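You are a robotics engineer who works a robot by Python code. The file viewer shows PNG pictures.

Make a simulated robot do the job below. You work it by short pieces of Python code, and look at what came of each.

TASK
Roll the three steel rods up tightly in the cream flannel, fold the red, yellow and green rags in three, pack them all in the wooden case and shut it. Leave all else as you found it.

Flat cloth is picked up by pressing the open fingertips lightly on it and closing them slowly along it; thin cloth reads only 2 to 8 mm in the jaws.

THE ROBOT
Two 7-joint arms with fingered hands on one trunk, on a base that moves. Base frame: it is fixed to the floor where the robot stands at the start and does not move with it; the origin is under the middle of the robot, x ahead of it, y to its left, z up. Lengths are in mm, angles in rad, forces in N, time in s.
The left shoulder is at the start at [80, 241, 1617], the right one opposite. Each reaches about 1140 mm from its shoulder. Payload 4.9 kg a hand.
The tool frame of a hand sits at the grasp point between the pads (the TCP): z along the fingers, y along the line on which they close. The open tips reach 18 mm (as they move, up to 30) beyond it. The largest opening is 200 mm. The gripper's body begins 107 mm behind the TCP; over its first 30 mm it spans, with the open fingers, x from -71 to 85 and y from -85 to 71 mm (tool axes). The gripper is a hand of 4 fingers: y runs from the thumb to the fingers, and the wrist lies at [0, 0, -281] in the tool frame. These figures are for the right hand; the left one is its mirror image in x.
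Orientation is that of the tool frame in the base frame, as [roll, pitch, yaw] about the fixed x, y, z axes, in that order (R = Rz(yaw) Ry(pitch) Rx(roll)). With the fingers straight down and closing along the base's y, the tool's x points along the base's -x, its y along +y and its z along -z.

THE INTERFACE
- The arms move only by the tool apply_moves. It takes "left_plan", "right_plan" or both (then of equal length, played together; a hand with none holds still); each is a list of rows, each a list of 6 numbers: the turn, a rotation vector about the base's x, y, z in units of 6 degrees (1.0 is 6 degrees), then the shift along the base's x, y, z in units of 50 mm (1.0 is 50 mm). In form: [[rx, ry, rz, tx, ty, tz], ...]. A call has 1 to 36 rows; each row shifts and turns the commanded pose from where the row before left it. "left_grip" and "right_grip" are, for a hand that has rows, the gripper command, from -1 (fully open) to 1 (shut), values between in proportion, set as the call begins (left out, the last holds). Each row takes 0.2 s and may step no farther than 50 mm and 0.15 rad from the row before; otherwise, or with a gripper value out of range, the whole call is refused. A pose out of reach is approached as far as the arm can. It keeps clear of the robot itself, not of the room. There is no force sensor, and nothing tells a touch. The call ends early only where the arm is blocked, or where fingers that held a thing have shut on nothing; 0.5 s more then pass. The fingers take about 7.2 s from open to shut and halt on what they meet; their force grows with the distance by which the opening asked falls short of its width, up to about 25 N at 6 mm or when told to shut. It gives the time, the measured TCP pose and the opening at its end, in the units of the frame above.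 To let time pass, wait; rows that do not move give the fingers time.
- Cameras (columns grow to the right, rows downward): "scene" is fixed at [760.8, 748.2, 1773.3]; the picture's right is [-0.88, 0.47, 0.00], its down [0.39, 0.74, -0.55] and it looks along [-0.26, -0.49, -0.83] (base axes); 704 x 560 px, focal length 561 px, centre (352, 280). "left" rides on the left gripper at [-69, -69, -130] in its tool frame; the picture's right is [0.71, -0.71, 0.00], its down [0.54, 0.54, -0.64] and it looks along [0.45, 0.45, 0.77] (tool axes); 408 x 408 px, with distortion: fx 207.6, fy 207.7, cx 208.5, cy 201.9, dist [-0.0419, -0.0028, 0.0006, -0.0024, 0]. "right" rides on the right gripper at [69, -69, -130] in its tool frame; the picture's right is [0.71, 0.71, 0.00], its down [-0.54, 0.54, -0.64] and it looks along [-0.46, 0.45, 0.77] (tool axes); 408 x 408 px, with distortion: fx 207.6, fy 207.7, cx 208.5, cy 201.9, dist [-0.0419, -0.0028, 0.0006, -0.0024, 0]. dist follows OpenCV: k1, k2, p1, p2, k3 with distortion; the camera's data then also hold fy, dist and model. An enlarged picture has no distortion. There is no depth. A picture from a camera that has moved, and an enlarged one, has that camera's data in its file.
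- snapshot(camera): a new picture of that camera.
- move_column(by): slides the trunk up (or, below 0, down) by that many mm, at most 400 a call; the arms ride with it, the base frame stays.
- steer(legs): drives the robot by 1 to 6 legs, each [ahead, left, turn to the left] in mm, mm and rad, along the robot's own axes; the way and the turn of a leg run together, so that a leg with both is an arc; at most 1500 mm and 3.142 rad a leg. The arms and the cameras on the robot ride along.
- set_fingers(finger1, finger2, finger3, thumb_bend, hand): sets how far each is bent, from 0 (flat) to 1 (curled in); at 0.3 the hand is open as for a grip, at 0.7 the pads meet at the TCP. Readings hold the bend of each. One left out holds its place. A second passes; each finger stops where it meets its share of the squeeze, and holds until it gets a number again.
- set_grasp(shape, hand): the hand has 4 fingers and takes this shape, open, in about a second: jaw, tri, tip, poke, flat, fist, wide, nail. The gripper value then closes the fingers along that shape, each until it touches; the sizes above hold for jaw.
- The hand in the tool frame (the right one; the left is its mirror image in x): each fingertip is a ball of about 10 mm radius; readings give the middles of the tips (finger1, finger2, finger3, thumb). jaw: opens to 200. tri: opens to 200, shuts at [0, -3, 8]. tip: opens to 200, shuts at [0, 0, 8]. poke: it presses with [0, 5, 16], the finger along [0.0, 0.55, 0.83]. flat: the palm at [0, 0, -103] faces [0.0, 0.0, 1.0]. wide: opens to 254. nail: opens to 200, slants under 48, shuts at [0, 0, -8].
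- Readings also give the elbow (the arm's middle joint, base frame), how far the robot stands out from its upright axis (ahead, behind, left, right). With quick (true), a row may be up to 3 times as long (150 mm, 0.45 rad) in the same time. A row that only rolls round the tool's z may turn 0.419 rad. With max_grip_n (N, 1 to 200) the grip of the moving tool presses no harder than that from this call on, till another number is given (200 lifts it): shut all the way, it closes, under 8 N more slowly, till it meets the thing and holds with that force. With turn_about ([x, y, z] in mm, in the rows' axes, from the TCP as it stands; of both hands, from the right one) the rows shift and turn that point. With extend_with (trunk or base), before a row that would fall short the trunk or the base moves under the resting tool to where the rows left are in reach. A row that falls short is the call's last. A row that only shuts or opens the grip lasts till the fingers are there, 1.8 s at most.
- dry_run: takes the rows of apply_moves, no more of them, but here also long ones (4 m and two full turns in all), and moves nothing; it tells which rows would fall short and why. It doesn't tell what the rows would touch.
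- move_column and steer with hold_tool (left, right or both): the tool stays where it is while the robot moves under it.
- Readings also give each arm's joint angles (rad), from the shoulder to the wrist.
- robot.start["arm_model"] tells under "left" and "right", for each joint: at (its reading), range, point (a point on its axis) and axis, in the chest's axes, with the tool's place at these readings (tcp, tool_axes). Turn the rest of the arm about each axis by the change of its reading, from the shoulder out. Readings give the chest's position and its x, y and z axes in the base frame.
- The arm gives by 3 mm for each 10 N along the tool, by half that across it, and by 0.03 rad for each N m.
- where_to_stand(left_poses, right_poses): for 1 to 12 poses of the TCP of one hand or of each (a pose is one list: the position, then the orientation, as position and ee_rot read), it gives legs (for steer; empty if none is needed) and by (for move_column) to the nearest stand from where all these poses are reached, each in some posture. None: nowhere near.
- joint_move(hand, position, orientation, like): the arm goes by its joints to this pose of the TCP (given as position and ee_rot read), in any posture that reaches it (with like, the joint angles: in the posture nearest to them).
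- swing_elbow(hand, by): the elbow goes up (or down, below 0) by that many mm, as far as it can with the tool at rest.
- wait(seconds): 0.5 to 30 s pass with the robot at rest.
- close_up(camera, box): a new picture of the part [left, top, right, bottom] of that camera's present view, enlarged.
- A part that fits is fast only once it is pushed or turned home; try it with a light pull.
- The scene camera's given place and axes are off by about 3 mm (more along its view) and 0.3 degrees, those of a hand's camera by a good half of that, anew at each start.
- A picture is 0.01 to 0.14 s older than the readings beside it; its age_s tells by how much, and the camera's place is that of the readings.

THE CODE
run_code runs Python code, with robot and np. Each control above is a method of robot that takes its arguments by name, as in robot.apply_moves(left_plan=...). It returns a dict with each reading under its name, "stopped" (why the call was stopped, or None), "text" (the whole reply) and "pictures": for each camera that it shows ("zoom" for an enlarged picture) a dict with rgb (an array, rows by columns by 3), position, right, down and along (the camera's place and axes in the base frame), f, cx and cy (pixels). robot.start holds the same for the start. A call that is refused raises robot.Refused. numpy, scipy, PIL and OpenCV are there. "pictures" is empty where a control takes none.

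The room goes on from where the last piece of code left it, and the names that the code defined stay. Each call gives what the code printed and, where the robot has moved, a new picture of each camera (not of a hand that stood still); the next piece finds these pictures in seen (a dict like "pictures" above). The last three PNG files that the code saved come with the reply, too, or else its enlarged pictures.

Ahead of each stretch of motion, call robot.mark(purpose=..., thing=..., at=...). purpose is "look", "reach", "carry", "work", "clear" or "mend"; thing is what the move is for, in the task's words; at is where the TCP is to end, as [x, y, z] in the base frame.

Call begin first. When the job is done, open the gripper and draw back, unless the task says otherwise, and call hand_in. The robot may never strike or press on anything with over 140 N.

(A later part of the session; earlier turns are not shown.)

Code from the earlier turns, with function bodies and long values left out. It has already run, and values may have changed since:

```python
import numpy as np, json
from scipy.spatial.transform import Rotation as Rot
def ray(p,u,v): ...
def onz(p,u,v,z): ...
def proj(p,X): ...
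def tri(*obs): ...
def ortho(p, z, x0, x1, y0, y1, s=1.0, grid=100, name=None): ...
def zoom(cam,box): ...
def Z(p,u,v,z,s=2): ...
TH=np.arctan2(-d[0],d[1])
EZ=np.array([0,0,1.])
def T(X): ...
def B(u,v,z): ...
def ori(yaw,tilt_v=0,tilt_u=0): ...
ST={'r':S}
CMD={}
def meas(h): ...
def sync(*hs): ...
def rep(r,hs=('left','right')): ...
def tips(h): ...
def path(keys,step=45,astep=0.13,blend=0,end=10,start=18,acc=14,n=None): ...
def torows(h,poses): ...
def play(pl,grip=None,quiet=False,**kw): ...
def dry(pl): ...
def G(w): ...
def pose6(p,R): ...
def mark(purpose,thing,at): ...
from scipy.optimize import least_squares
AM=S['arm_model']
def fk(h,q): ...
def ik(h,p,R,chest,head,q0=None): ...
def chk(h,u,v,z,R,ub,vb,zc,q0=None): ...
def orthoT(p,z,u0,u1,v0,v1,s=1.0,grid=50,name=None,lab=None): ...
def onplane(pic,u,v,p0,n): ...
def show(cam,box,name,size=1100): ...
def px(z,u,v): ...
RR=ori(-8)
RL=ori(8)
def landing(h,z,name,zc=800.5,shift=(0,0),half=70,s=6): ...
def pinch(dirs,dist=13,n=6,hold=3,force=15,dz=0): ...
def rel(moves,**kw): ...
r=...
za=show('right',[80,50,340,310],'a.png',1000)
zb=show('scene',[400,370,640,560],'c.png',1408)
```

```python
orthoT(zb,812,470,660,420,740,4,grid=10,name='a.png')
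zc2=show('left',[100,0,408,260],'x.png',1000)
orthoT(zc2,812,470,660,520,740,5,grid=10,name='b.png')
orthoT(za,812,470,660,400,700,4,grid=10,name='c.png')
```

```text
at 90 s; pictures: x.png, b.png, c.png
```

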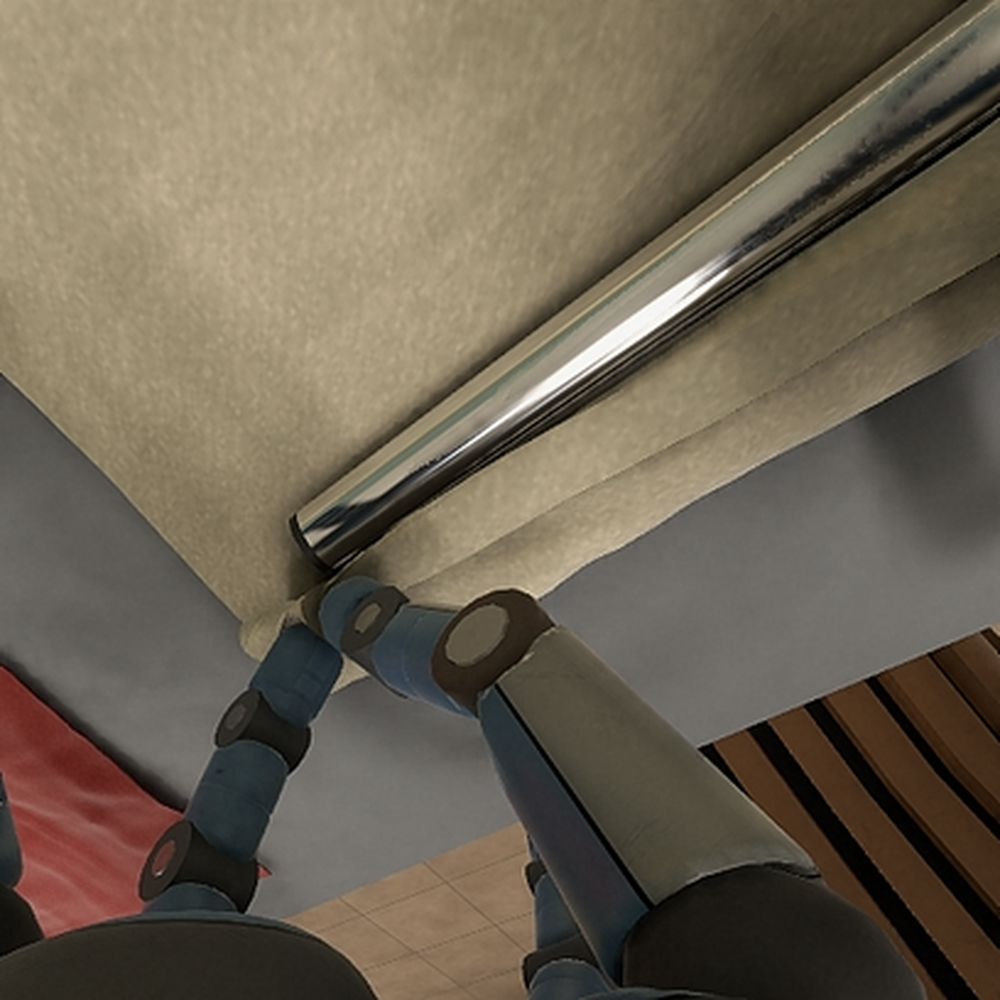

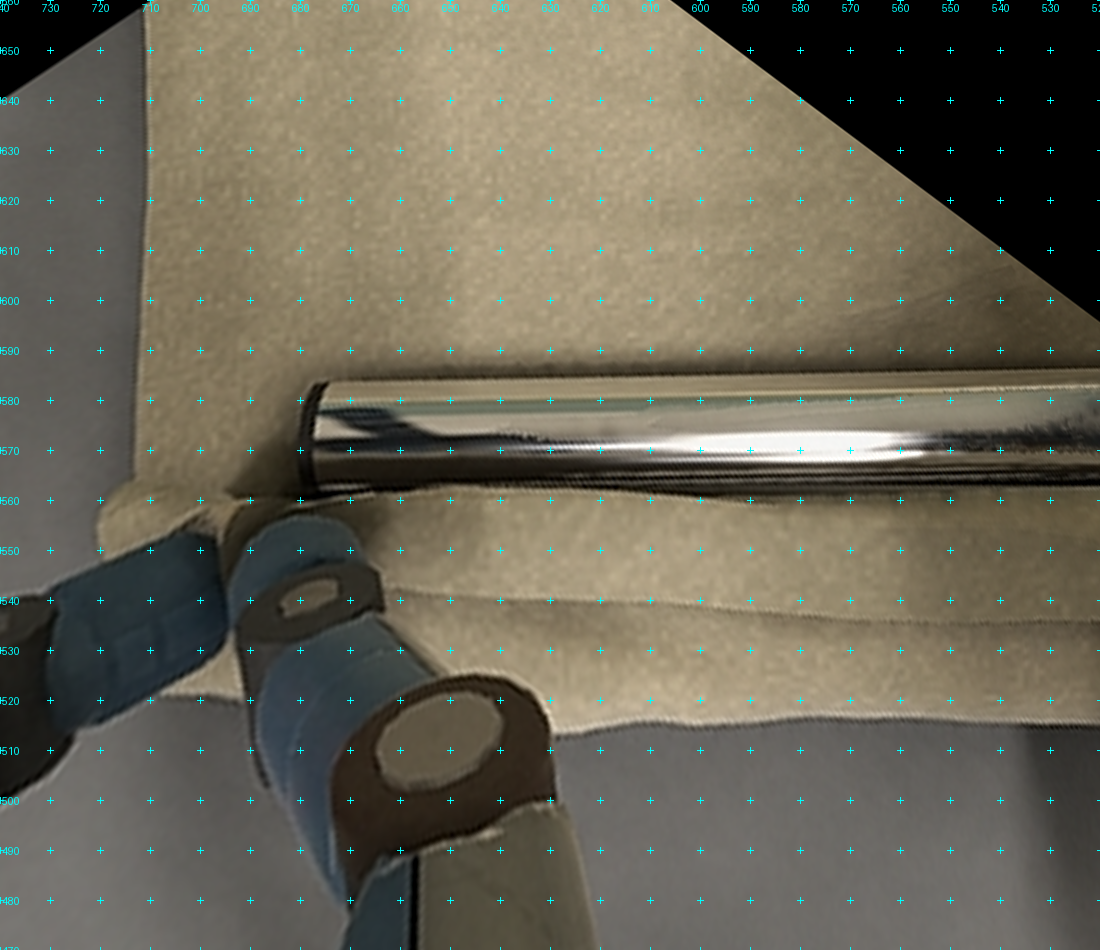

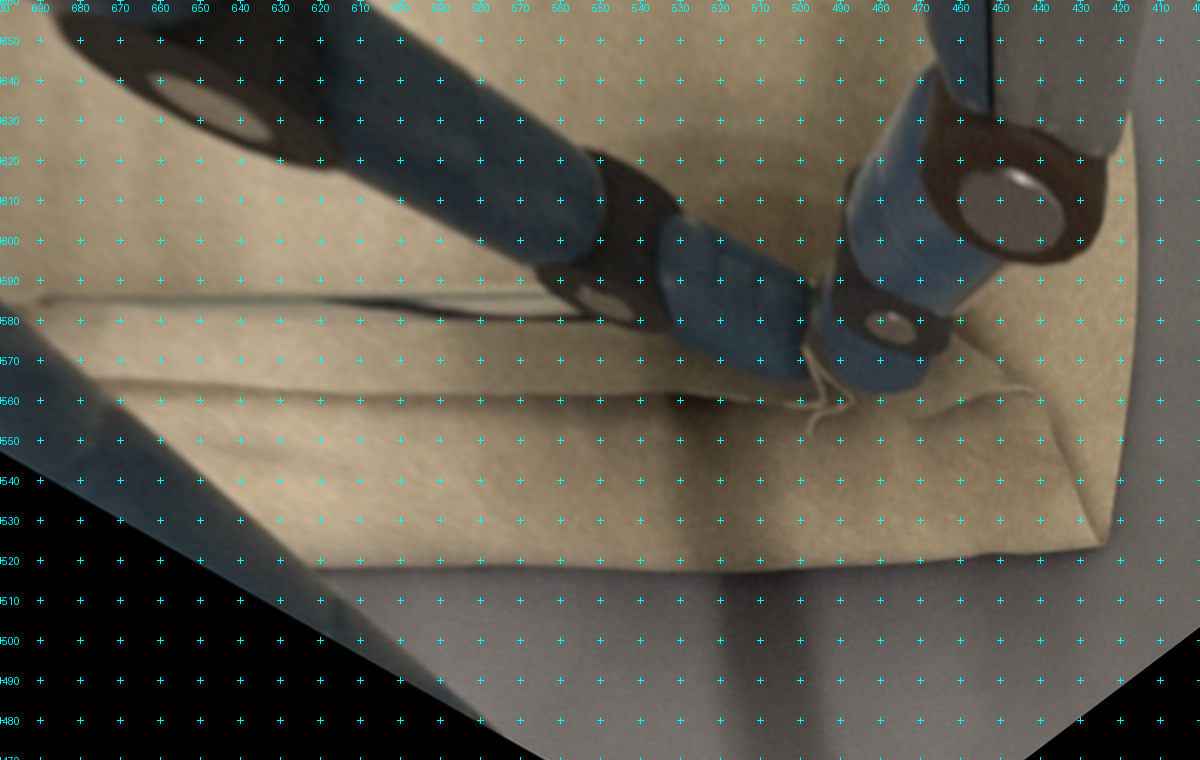

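```python
mark('clear','cream flannel',B(566,479,870))
pl=rel({'right':[(4,-2,-2),(6,-4,0)],'left':[(4,2,-2),(6,4,0)]},n=6,step=2,start=2,end=2)
r=play(pl,grip={'right':G(40),'left':G(40)})
for h in ('right','left'): print(r[h+'_fingertips'])
za=show('right',[80,50,340,310],'a.png',1000)
zc=show('left',[100,0,408,260],'b.png',1000)
zb=show('scene',[400,370,640,560],'c.png',1408)
```

```text
right t=91.1 T [563.4 475.7 851.6] err [-1.9  1.4 -0.1] rot err 0.3 w 40.6 tip bend [0.0, 0.62, 0.0, 0.62] q [0.719, 0.609, -1.669, 1.756, 0.6, -1.662, -0.394]
left t=91.1 T [561.1 682.  849.1] err [-5.5 -1.6 -3.4] rot err 0.2 w 40.4 tip bend [0.0, 0.62, 0.0, 0.62] q [-1.824, -0.126, 1.578, 1.861, 0.133, -1.855, 1.995]
[[146.7, 0.2, -13.6], [-0.3, 30.4, 8.0], [-143.8, -0.3, -11.8], [-0.6, -29.8, 8.2]]
[[-145.7, -0.2, -12.9], [-0.6, 29.8, 7.7], [146.0, 0.1, -12.8], [0.1, -30.2, 8.1]]
at 91 s; pictures: scene, right, left, a.png, b.png, c.png
```

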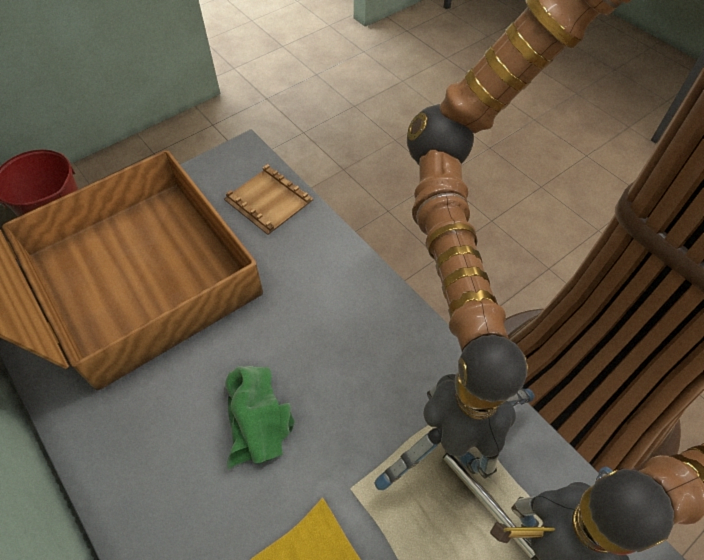

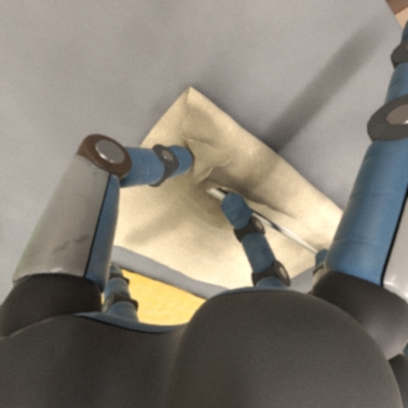

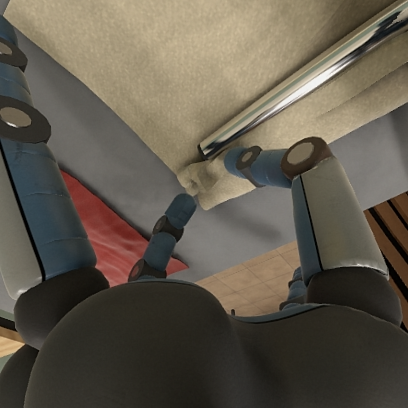

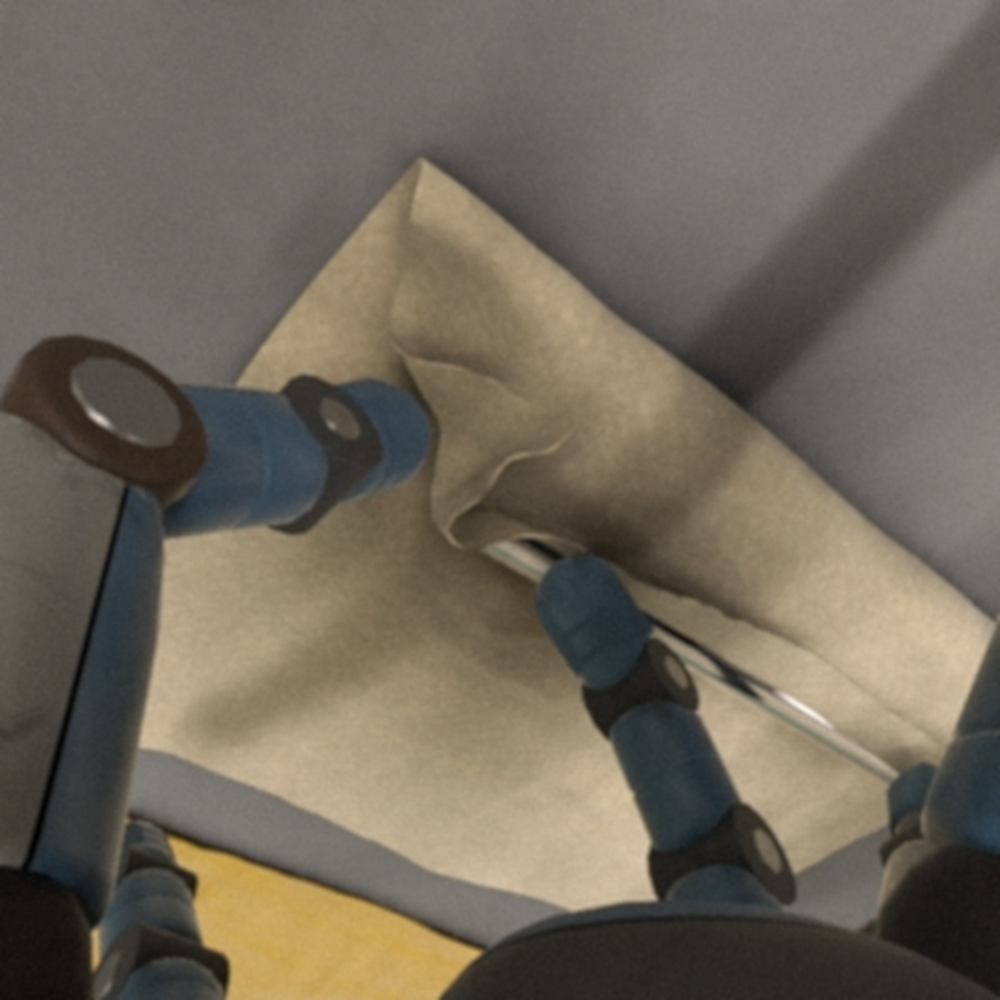

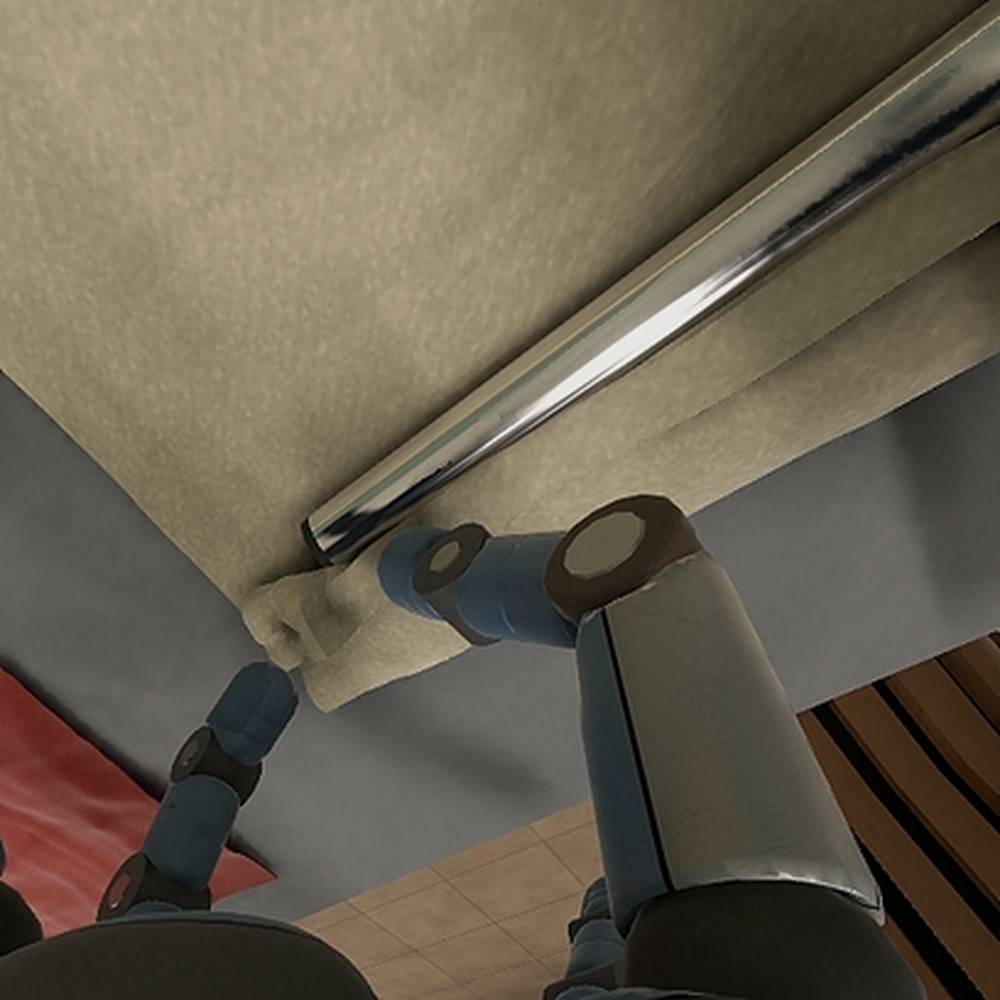

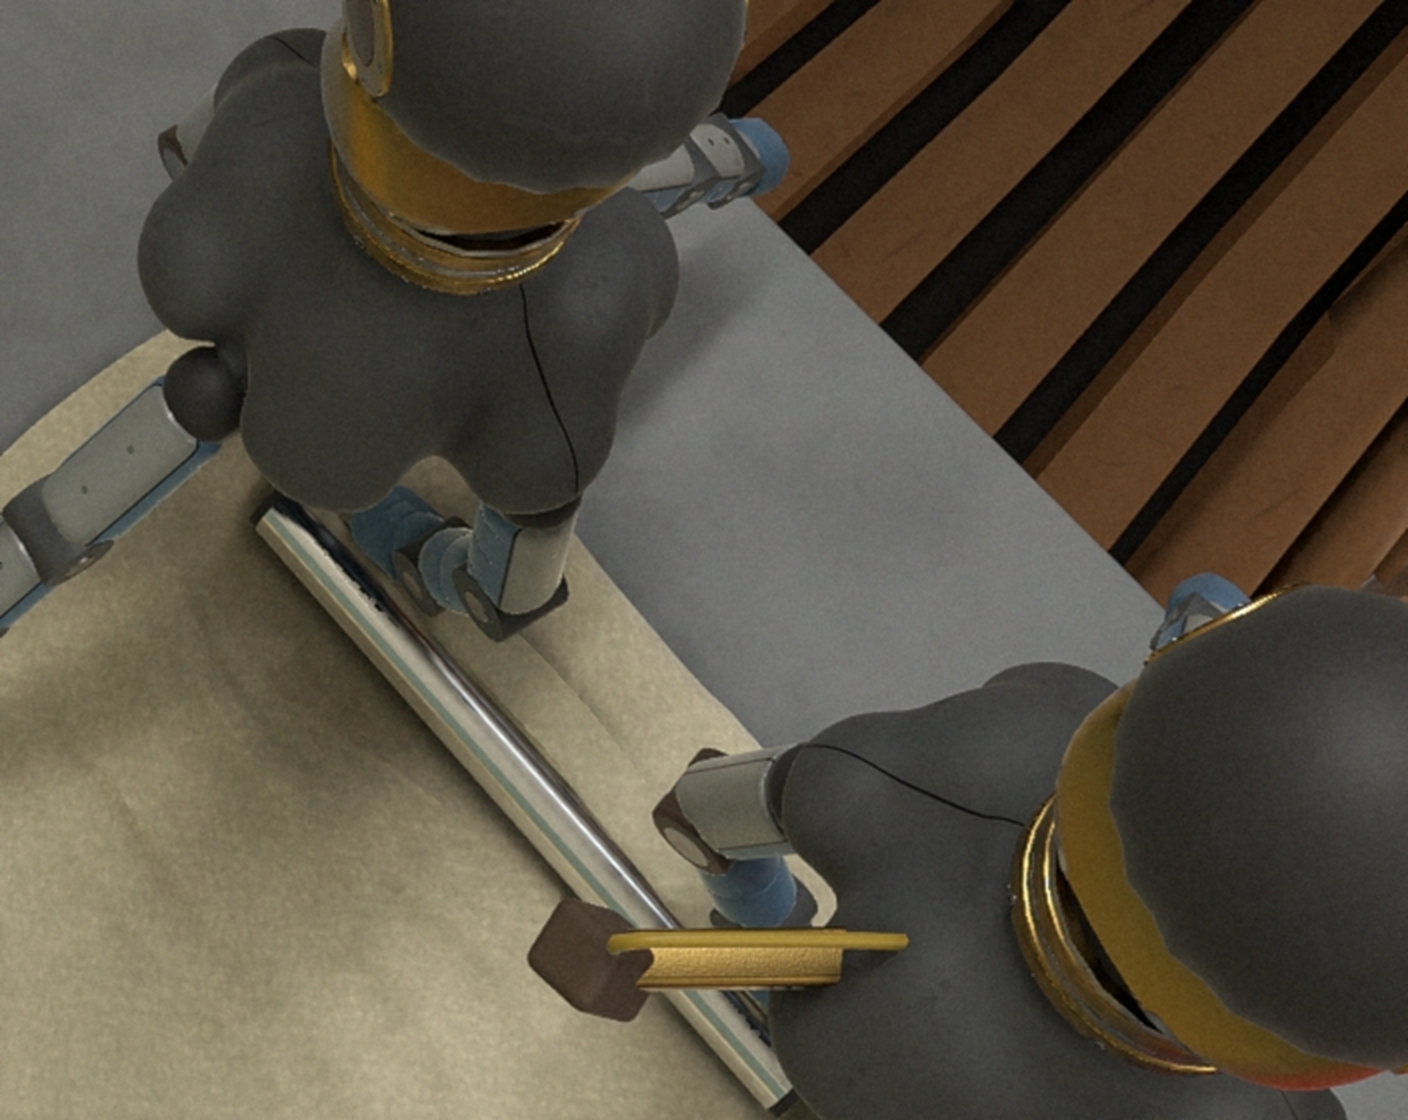

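```python
r=ST['r'];print(T(r['left_elbow']),T(r['right_elbow']),T(r['chest position']))
ch=np.array(r['chest position'])
qL,e=ik('left',B(690,820,930),ori(0),ch,TH,[0.7,0.6,-1.67,1.6,0.6,-1.6,0.4]);print([round(float(x),2) for x in qL],e)
Rc=Rot.from_rotvec([0,0,TH]).as_matrix();print(T(ch+Rc@fk('left',qL)[2][3]))
q2,e=ik('left',B(690,820,930),ori(0),ch,TH,[0.7,0.6,1.67,1.6,-0.6,-1.6,0.4]);print([round(float(x),2) for x in q2],e,T(ch+Rc@fk('left',q2)[2][3]))
sync('left')
pl=path({'left':[(B(555,700,890),RL),(B(520,800,950),ori(0))],'right':[(B(555,480,880),RR),(B(525,540,872),ori(0))]},blend=10,step=22,start=8,end=8,acc=6);dry(pl)
```

```text
[ 164.8  791.4 1054. ] [ 327.4  130.5 1128. ] [  35.4  506.9 1497.3]
[1.02, 0.97, -1.64, 1.63, 0.97, -1.55, 2.21] 0.0054326991116135145
[ 339.5 1039.5 1244.2]
[-0.75, 1.1, 1.77, 1.63, -1.09, -1.43, 0.61] 0.0014502551505856517 [ 427.8  508.1 1289.4]
every row is in reach
left fingertips at the last pose, as now bent (base frame): [[518.0, 903.0, 963.0], [369.0, 907.0, 942.0], [230.0, 852.0, 963.0], [379.0, 848.0, 942.0]]
right fingertips at the last pose, as now bent (base frame): [[278.0, 598.0, 885.0], [416.0, 653.0, 864.0], [563.0, 648.0, 883.0], [427.0, 594.0, 864.0]]
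at 91 s; pictures: scene
```

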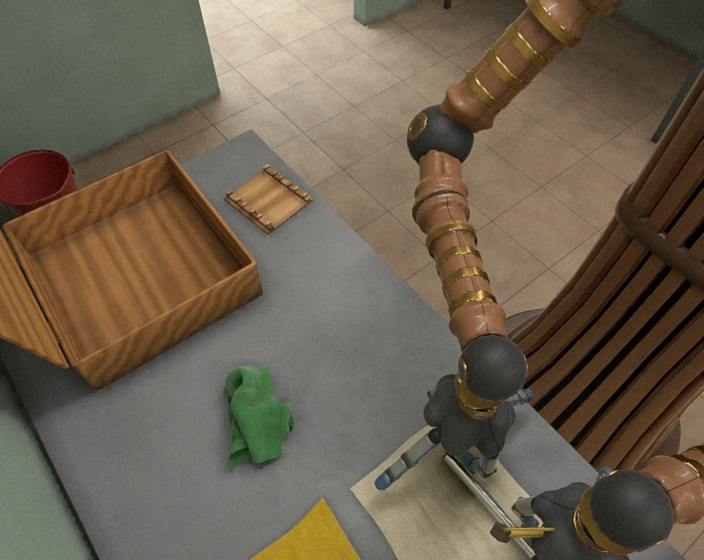

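```python
qa,e=ik('left',B(520,800,950),ori(0),ch,TH,ST['r']['left_joint angles']);print(np.round(qa,2).tolist(),e)
qb,e=ik('left',B(560,840,950),ori(-180),ch,TH,[1.3,0.8,-1.9,1.9,0.8,-1.6,-0.7]);print([round(float(x),2) for x in qb],e)
for s in np.linspace(0,1,11):
    p,R,pts=fk('left',qa+(qb-qa)*s);print(round(s,1),T(ch+Rc@p),'tilt %.0f'%np.degrees(np.arccos(-R[2,2])),'elbow',T(ch+Rc@pts[3]))
```

```text
[-1.68, -0.72, 1.31, 2.13, 0.72, -1.83, 2.24] 0.034001702539322096
[1.27, 1.18, -1.96, 2.01, 1.05, -1.42, -0.71] 0.002058780103415059
code44:5: RuntimeWarning: invalid value encountered in arccos
  p,R,pts=fk('left',qa+(qb-qa)*s);print(round(s,1),T(ch+Rc@p),'tilt %.0f'%np.degrees(np.arccos(-R[2,2])),'elbow',T(ch+Rc@pts[3]))
0.0 [520. 800. 950.] tilt nan elbow [ 182.6 1029.4 1155.2]
0.1 [415.8 684.7 882.4] tilt 17 elbow [ 107.4  957.9 1100.7]
0.2 [376.4 536.2 893.1] tilt 32 elbow [  79.2  865.4 1065.4]
0.3 [399.  405.4 963.7] tilt 44 elbow [ 101.1  778.3 1049.7]
0.4 [ 456.3  322.8 1062. ] tilt 52 elbow [ 163.   720.3 1052.6]
0.5 [ 519.3  292.7 1151.5] tilt 55 elbow [ 245.2  706.7 1071.3]
0.6 [ 574.5  306.5 1201.5] tilt 53 elbow [ 324.4  741.8 1102.9]
0.7 [ 621.1  361.4 1195.6] tilt 45 elbow [ 378.6  818.7 1144.5]
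0.8 [ 653.6  466.9 1136.1] tilt 33 elbow [ 391.5  922.2 1193.8]
0.9 [ 646.9  631.8 1043.3] tilt 18 elbow [ 354.7 1031.8 1249.8]
1.0 [560. 840. 950.] tilt nan elbow [ 269.3 1124.7 1312. ]
at 91 s; pictures: none, as the robot has not moved
```

```python
def ikq(h,p,R,q0,w=30):
    m=AM[h];pc=Rc.T@(p-ch);Rt=Rc.T@R.as_matrix();lo,hi=np.array(m['range']).T;q0=np.array(q0)
    def f(q):
        a,b,_=fk(h,q);return np.r_[a-pc,300*Rot.from_matrix(b@Rt.T).as_rotvec(),w*0.05*(q[0]-q0[0]),0.1*(q-q0)]
    s=least_squares(f,np.clip(q0,lo+.02,hi-.02),bounds=(lo+.01,hi-.01));return s.x,np.linalg.norm(f(s.x)[:6])
def sim(qa,qb):
    o=[]
    for s in np.linspace(0,1,11):
        p,R,pts=fk('left',qa+(qb-qa)*s);o.append(np.r_[T(ch+Rc@p),np.degrees(np.arccos(min(1,-R[2,2])))])
    print(np.array(o))
qa,e=ikq('left',B(535,760,890),ori(0),ST['r']['left_joint angles']);print([round(float(x),2) for x in qa],e)
for q1 in (0.6,1.2):
    qb,e=ikq('left',B(540,830,900),ori(-180),[q1,0.2,-q1,1.9,0.2,-1.8,-0.9]);print([round(float(x),2) for x in qb],e);sim(qa,qb)
```

```text
[-1.81, -0.77, 1.23, 2.0, 0.72, -1.66, 2.35] 0.0001601576395020155
[0.6, 0.0, -0.41, 1.99, 0.0, -1.99, -1.76] 4.4386597916891215e-05
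[[535.  760.  890.    0. ]
 [463.7 787.5 842.    5.6]
 [402.7 785.6 808.7  10. ]
 [361.7 763.4 789.2  13.3]
 [345.5 732.  782.1  15.2]
 [354.1 703.  785.7  15.8]
 [383.1 686.3 798.2  15.1]
 [425.2 689.  817.6  13.1]
 [471.4 714.4 842.2   9.8]
 [512.4 762.5 870.2   5.4]
 [540.  830.  900.    0. ]]
[1.22, 1.23, -2.11, 1.98, 1.02, -1.26, -0.62] 0.00016887735123508648
[[ 535.   760.   890.     0. ]
 [ 395.   644.9  819.6   17.9]
 [ 328.3  482.1  838.5   33.7]
 [ 337.3  333.4  923.1   46.5]
 [ 391.9  237.5 1035.1   55. ]
 [ 458.7  201.2 1132.2   58.2]
 [ 521.6  215.1 1180.9   55.5]
 [ 579.9  276.8 1165.7   47.3]
 [ 626.3  398.5 1093.6   34.5]
 [ 629.5  590.1  991.9   18.4]
 [ 540.   830.   900.     0. ]]
at 91 s; pictures: none, as the robot has not moved
```

```python
mark('clear','cream flannel',B(545,790,905))
pl=path({'left':[(B(556,690,880),RL),(B(545,790,905),ori(-5))],'right':[(B(560,476,876),RR),(B(530,500,880),ori(0))]},blend=8,step=20,start=8,end=8,acc=6)
r=play(pl,grip={'right':G(140)});print(T(r['left_elbow']))
qa=np.array(r['left_joint angles'])
for tgt,yaw in (((560,840,915),-180),):
  for q1 in (0.6,0.9,1.2):
    qb,e=ikq('left',B(*tgt),ori(yaw),[q1,0.15,-q1,1.9,0.2,-1.8,-0.9]);print([round(float(x),2) for x in qb],e);sim(qa,qb)
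za=show('right',[0,0,408,408],'a.png',1000)
zb=show('scene',[340,370,640,560],'c.png',1408)
```

```text
left t=93.7 T [544.6 790.  905.1] err [-0.4 -0.   0.1] rot err 0.3 w 40.4 tip bend [0.0, 0.62, 0.0, 0.62] q [-1.571, -0.264, 1.477, 2.009, 0.286, -1.969, 1.698]
right t=93.7 T [528.7 501.4 879.8] err [-1.3  1.4 -0.2] rot err 0.3 w 138.9 tip bend [0.0, 0.42, 0.0, 0.43] q [0.698, 0.62, -1.702, 1.859, 0.618, -1.724, -0.421]
[ 151.6  860.8 1064. ]
[1.41, 0.2, -1.35, 1.96, 0.22, -2.0, -1.55] 0.02730444578874242
[[543.1 789.4 908.8   0. ]
 [505.3 767.7 880.5   4.6]
 [485.9 737.2 867.1   8.4]
 [485.8 707.  867.   11.1]
 [501.4 685.6 877.2  12.8]
 [526.6 678.4 893.3  13.3]
 [553.9 687.8 910.8  12.7]
 [576.  712.7 924.9  10.9]
 [587.1 749.8 931.7   8.1]
 [582.7 794.3 928.8   4.4]
 [560.  840.  915.    0. ]]
[1.41, 0.2, -1.35, 1.96, 0.22, -2.0, -1.55] 0.017168478709217127
[[543.1 789.4 908.8   0. ]
 [505.3 767.7 880.5   4.6]
 [485.9 737.1 867.1   8.4]
 [485.8 707.  867.   11.1]
 [501.4 685.5 877.2  12.8]
 [526.7 678.4 893.4  13.3]
 [553.9 687.8 910.8  12.7]
 [576.1 712.7 924.9  10.9]
 [587.1 749.8 931.8   8.1]
 [582.7 794.3 928.8   4.4]
 [560.  840.  915.    0. ]]
[1.41, 0.2, -1.35, 1.96, 0.22, -2.0, -1.55] 0.007066012390531336
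[[543.1 789.4 908.8   0. ]
 [505.3 767.7 880.5   4.6]
 [485.9 737.1 867.1   8.4]
 [485.8 706.9 867.   11.1]
 [501.5 685.5 877.2  12.8]
 [526.7 678.4 893.4  13.3]
 [554.  687.7 910.9  12.7]
 [576.1 712.6 925.   10.9]
 [587.1 749.8 931.8   8.1]
 [582.7 794.2 928.8   4.4]
 [560.  840.  915.    0. ]]
at 94 s; pictures: scene, right, left, a.png, c.png
```

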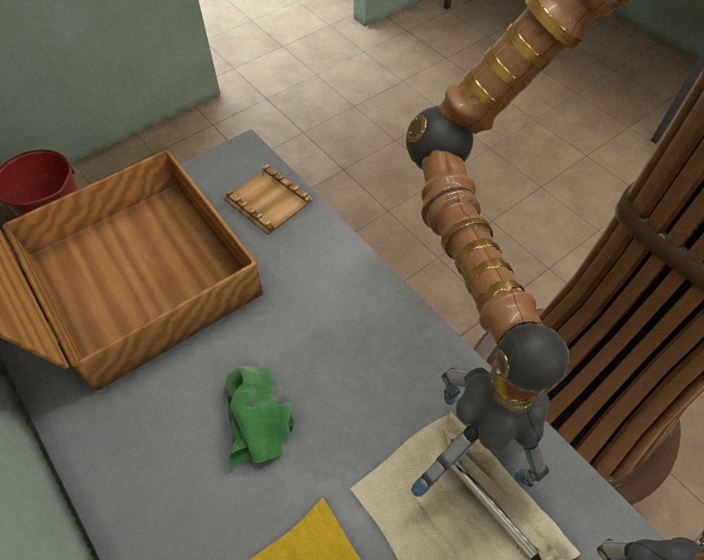

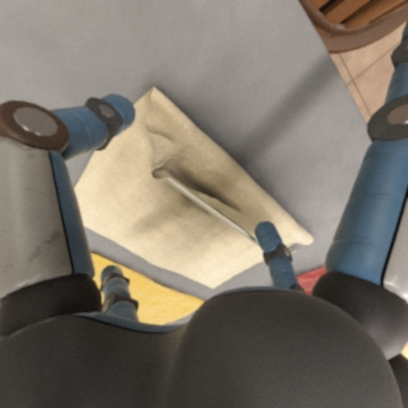

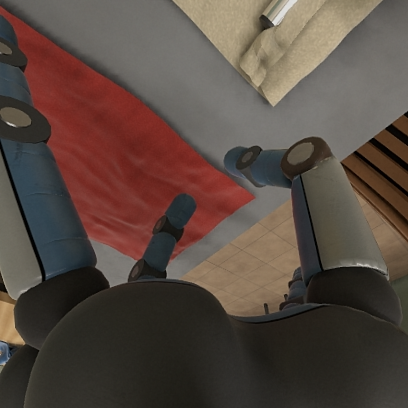

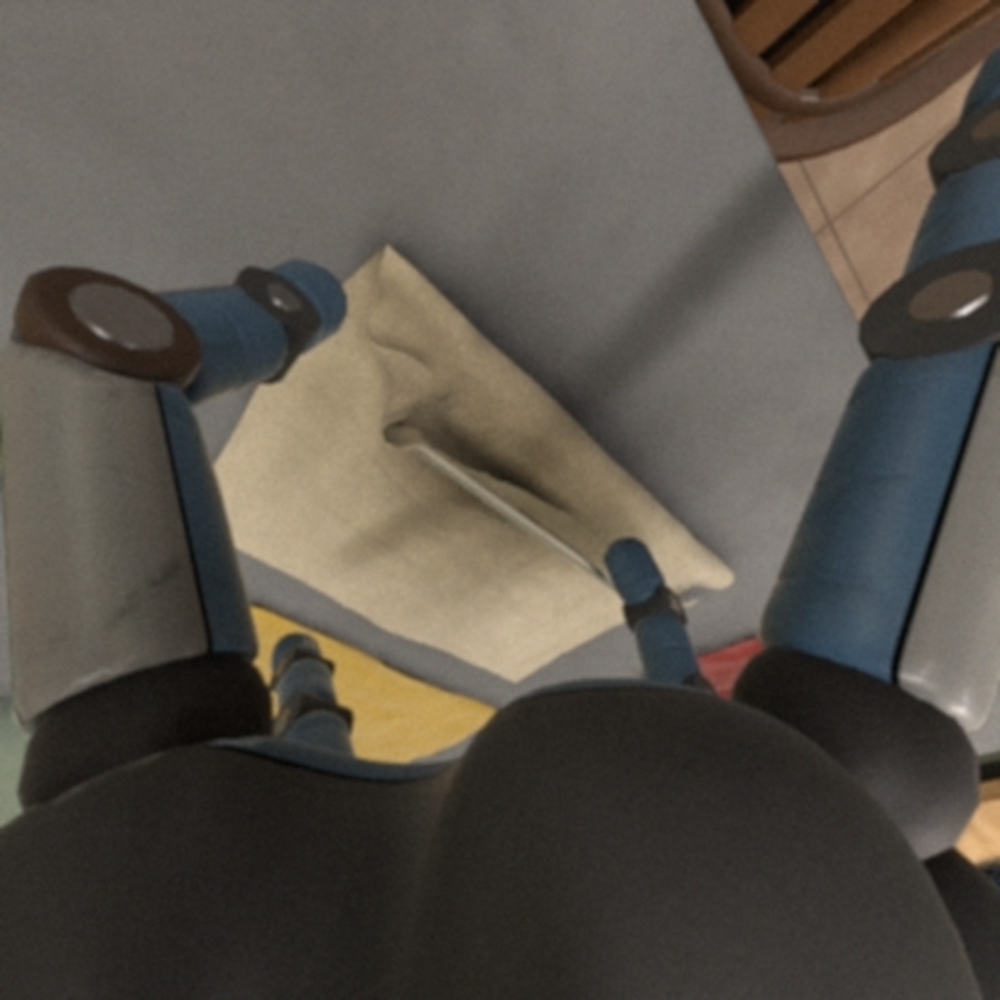

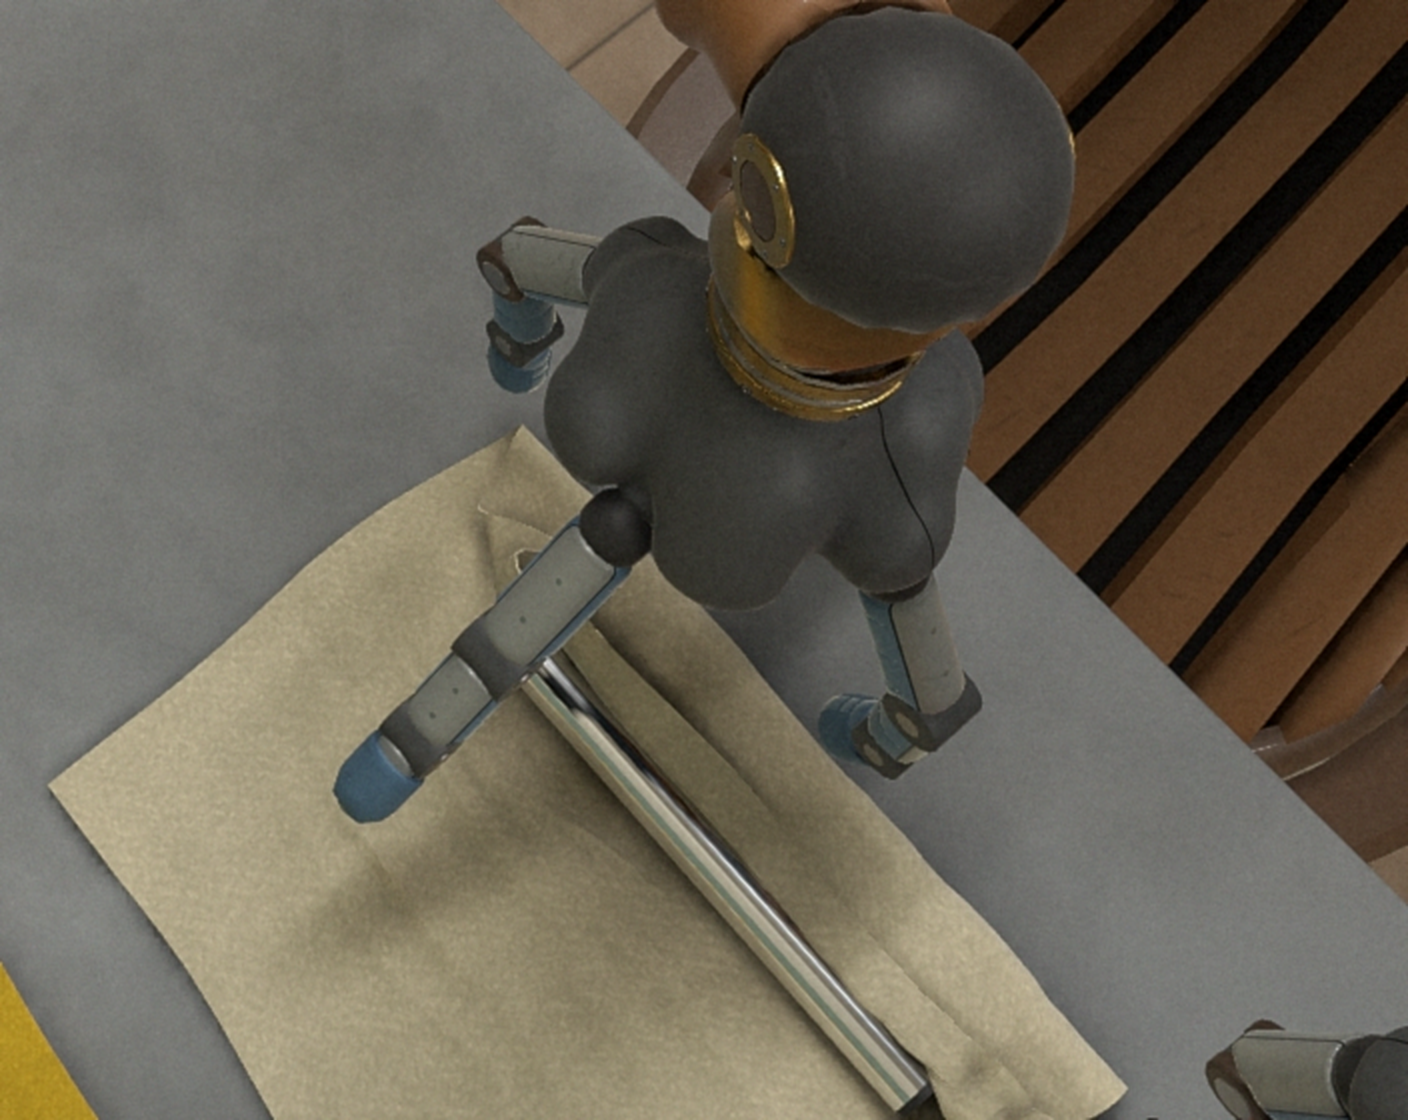

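```python
print(ST['r']['right_fingertips'])
sync('right');CMD['right']=(CMD['right'][0],ori(0))
Rs=ori(0.8)
mark('reach','cream flannel',B(524,581,841))
pl=path({'right':[(B(524,570,872),Rs),(B(524,581,858),Rs),(B(524,581,841),Rs)]},blend=6,step=18,start=8,end=3,acc=4)
r=play(pl);print(r['right_fingertips'],tips('right'))
za=show('right',[0,0,408,408],'a.png',1000)
```

```text
[[146.7, 0.2, -13.6], [-0.6, 79.5, 8.2], [-143.8, -0.3, -11.8], [-0.1, -79.4, 8.0]]
right t=96.1 T [523.  581.1 840.9] err [-1.   0.1 -0.1] rot err 0.1 w 138.9 tip bend [0.0, 0.42, 0.0, 0.43] q [0.429, 0.588, -1.585, 1.676, 0.59, -1.649, -0.374]
[[146.7, 0.2, -13.6], [-0.6, 79.5, 8.2], [-143.8, -0.3, -11.8], [-0.1, -79.4, 8.0]] [[376.4 579.3 854.8]
 [522.6 660.6 832.7]
 [666.9 582.7 852.4]
 [524.2 501.7 832.9]]
at 96 s; pictures: scene, right, a.png
```

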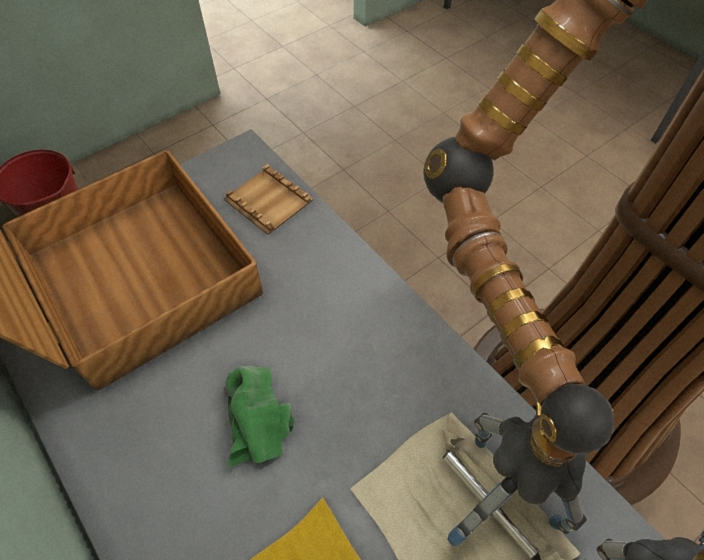

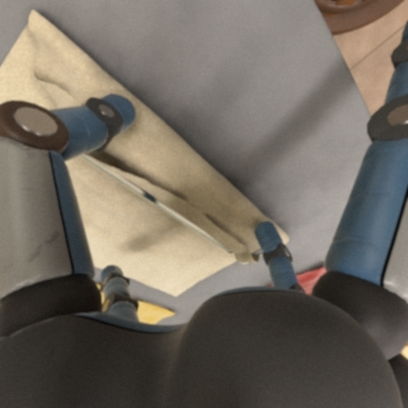

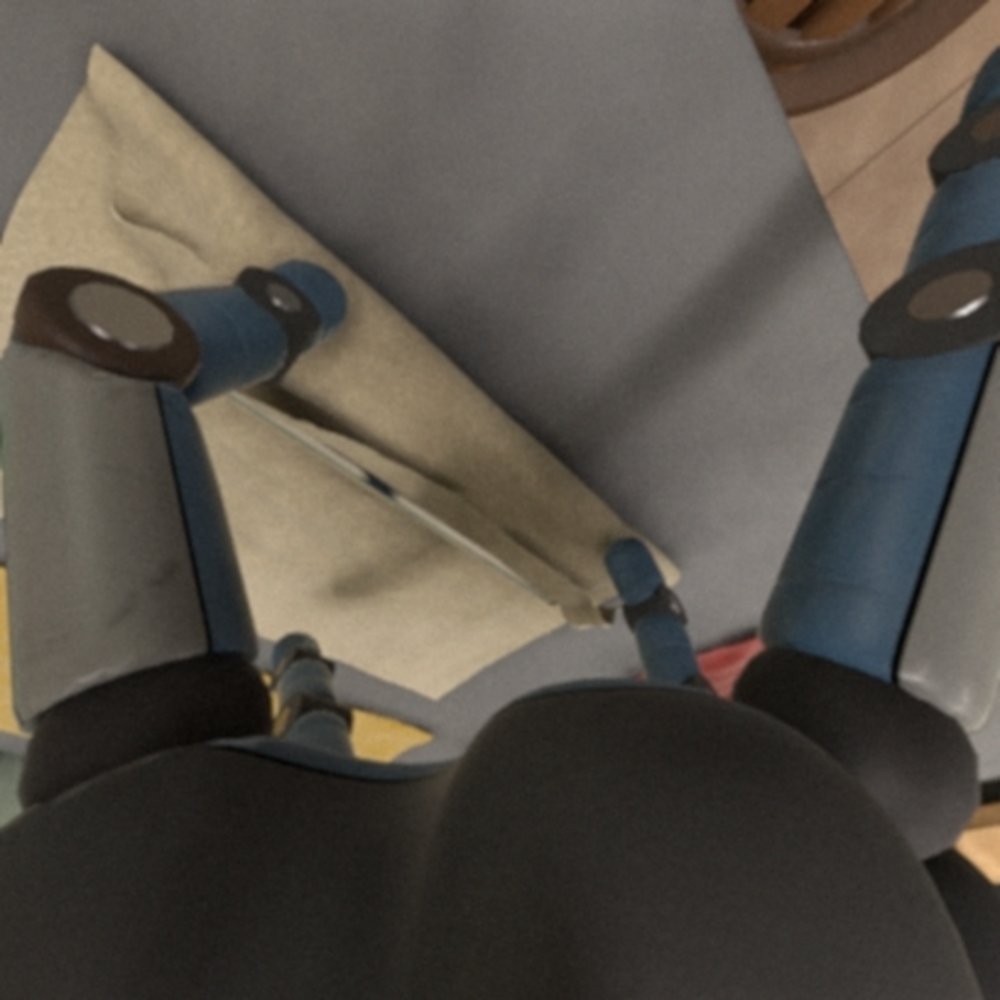

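```python
mark('work','cream flannel',B(650,583,838))
r=play(path({'right':[(B(527,581,838.3),Rs),(B(538,581.2,838),Rs)]},step=4,start=2,end=3,acc=1));print(r['right_fingertips'],tips('right'))
za=show('right',[0,0,408,408],'a.png',1000)
zb=show('scene',[400,380,620,560],'c.png',1408)
```

```text
right t=97.4 T [537.8 581.4 839.9] err [-0.2  0.2  1.9] rot err 0.4 w 139.5 tip bend [0.0, 0.42, 0.0, 0.42] q [0.408, 0.602, -1.557, 1.642, 0.606, -1.63, -0.394]
[[146.7, 0.2, -13.6], [-0.2, 79.2, 8.8], [-143.8, -0.3, -11.8], [0.4, -80.1, 7.6]] [[391.2 579.3 853.8]
 [536.8 660.7 831.5]
 [681.6 583.3 851.4]
 [538.6 501.4 831.9]]
at 97 s; pictures: scene, right, a.png, c.png
```

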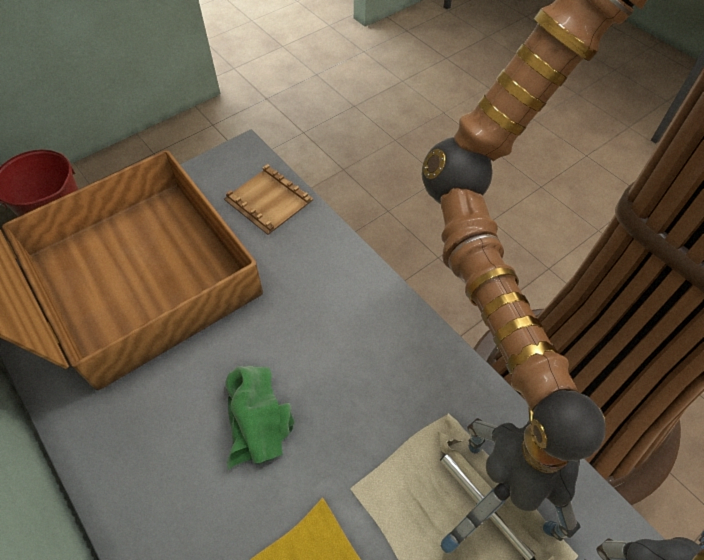

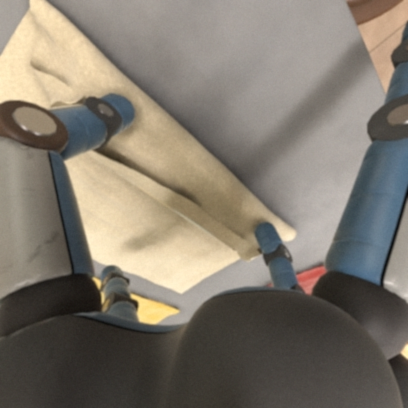

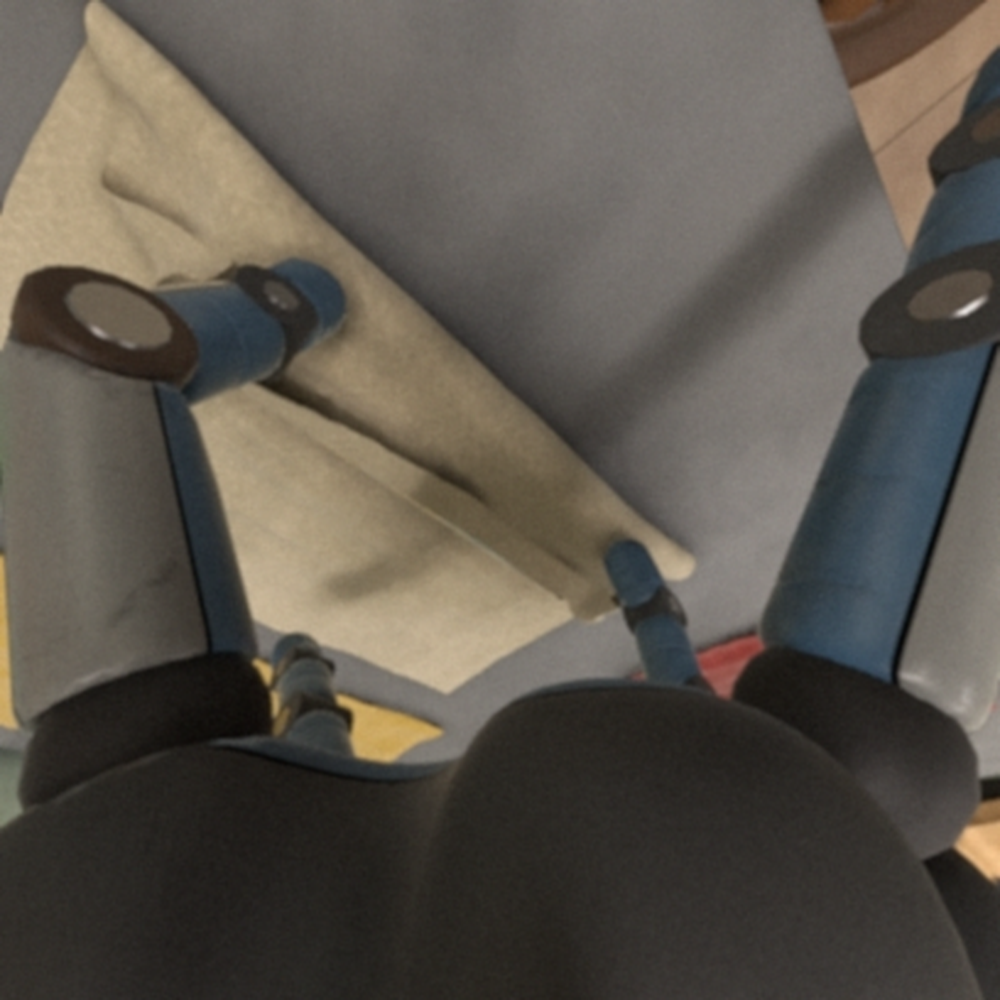

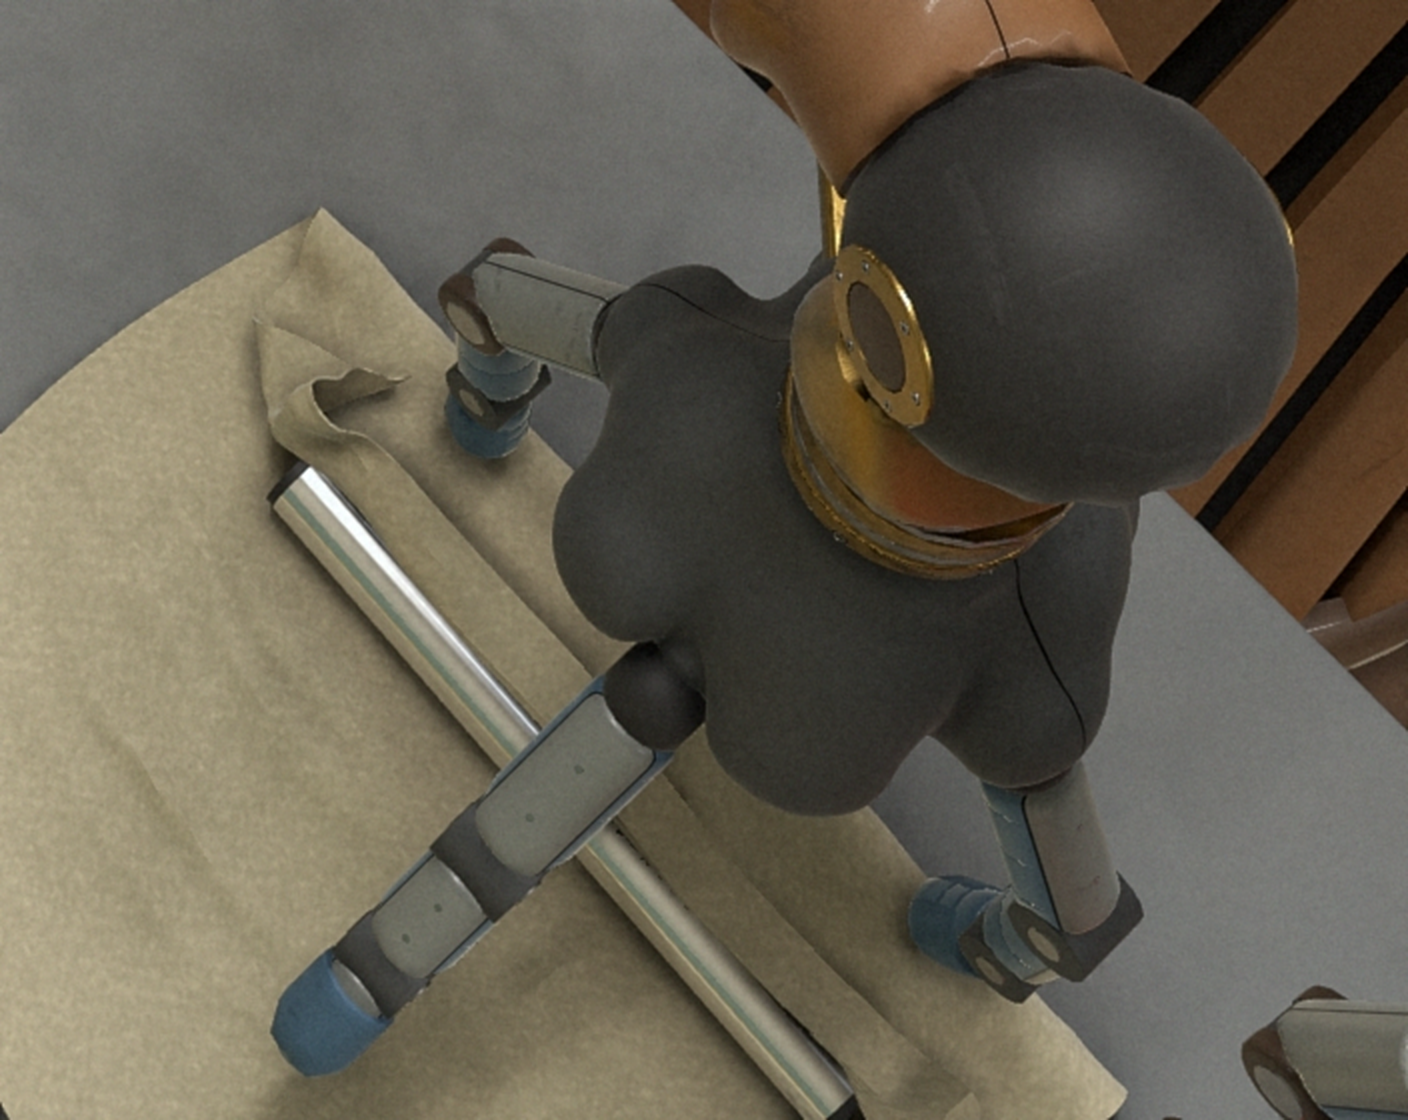

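```python
r=play(path({'right':[(B(546,581.3,837.2),Rs),(B(604,582.1,837.2),Rs)]},step=7,start=3,end=4,acc=1.5));print(r['right_fingertips'],tips('right'))
za=show('right',[0,0,408,408],'a.png',1000)
zb=show('scene',[380,380,600,560],'c.png',1408)
zc=show('left',[140,0,408,200],'b.png',1000)
```

```text
right t=100.3 T [603.8 583.  839.7] err [-0.2  0.9  2.5] rot err 0.3 w 140.4 tip bend [0.0, 0.42, 0.0, 0.42] q [0.298, 0.688, -1.452, 1.473, 0.682, -1.566, -0.466]
[[146.7, 0.2, -13.6], [-0.2, 79.2, 8.8], [-143.8, -0.3, -11.8], [0.4, -80.1, 7.6]] [[457.1 581.1 853.6]
 [602.9 662.2 831.3]
 [747.6 584.5 851.2]
 [604.4 502.9 831.7]]
at 100 s; pictures: scene, right, a.png, c.png, b.png
```

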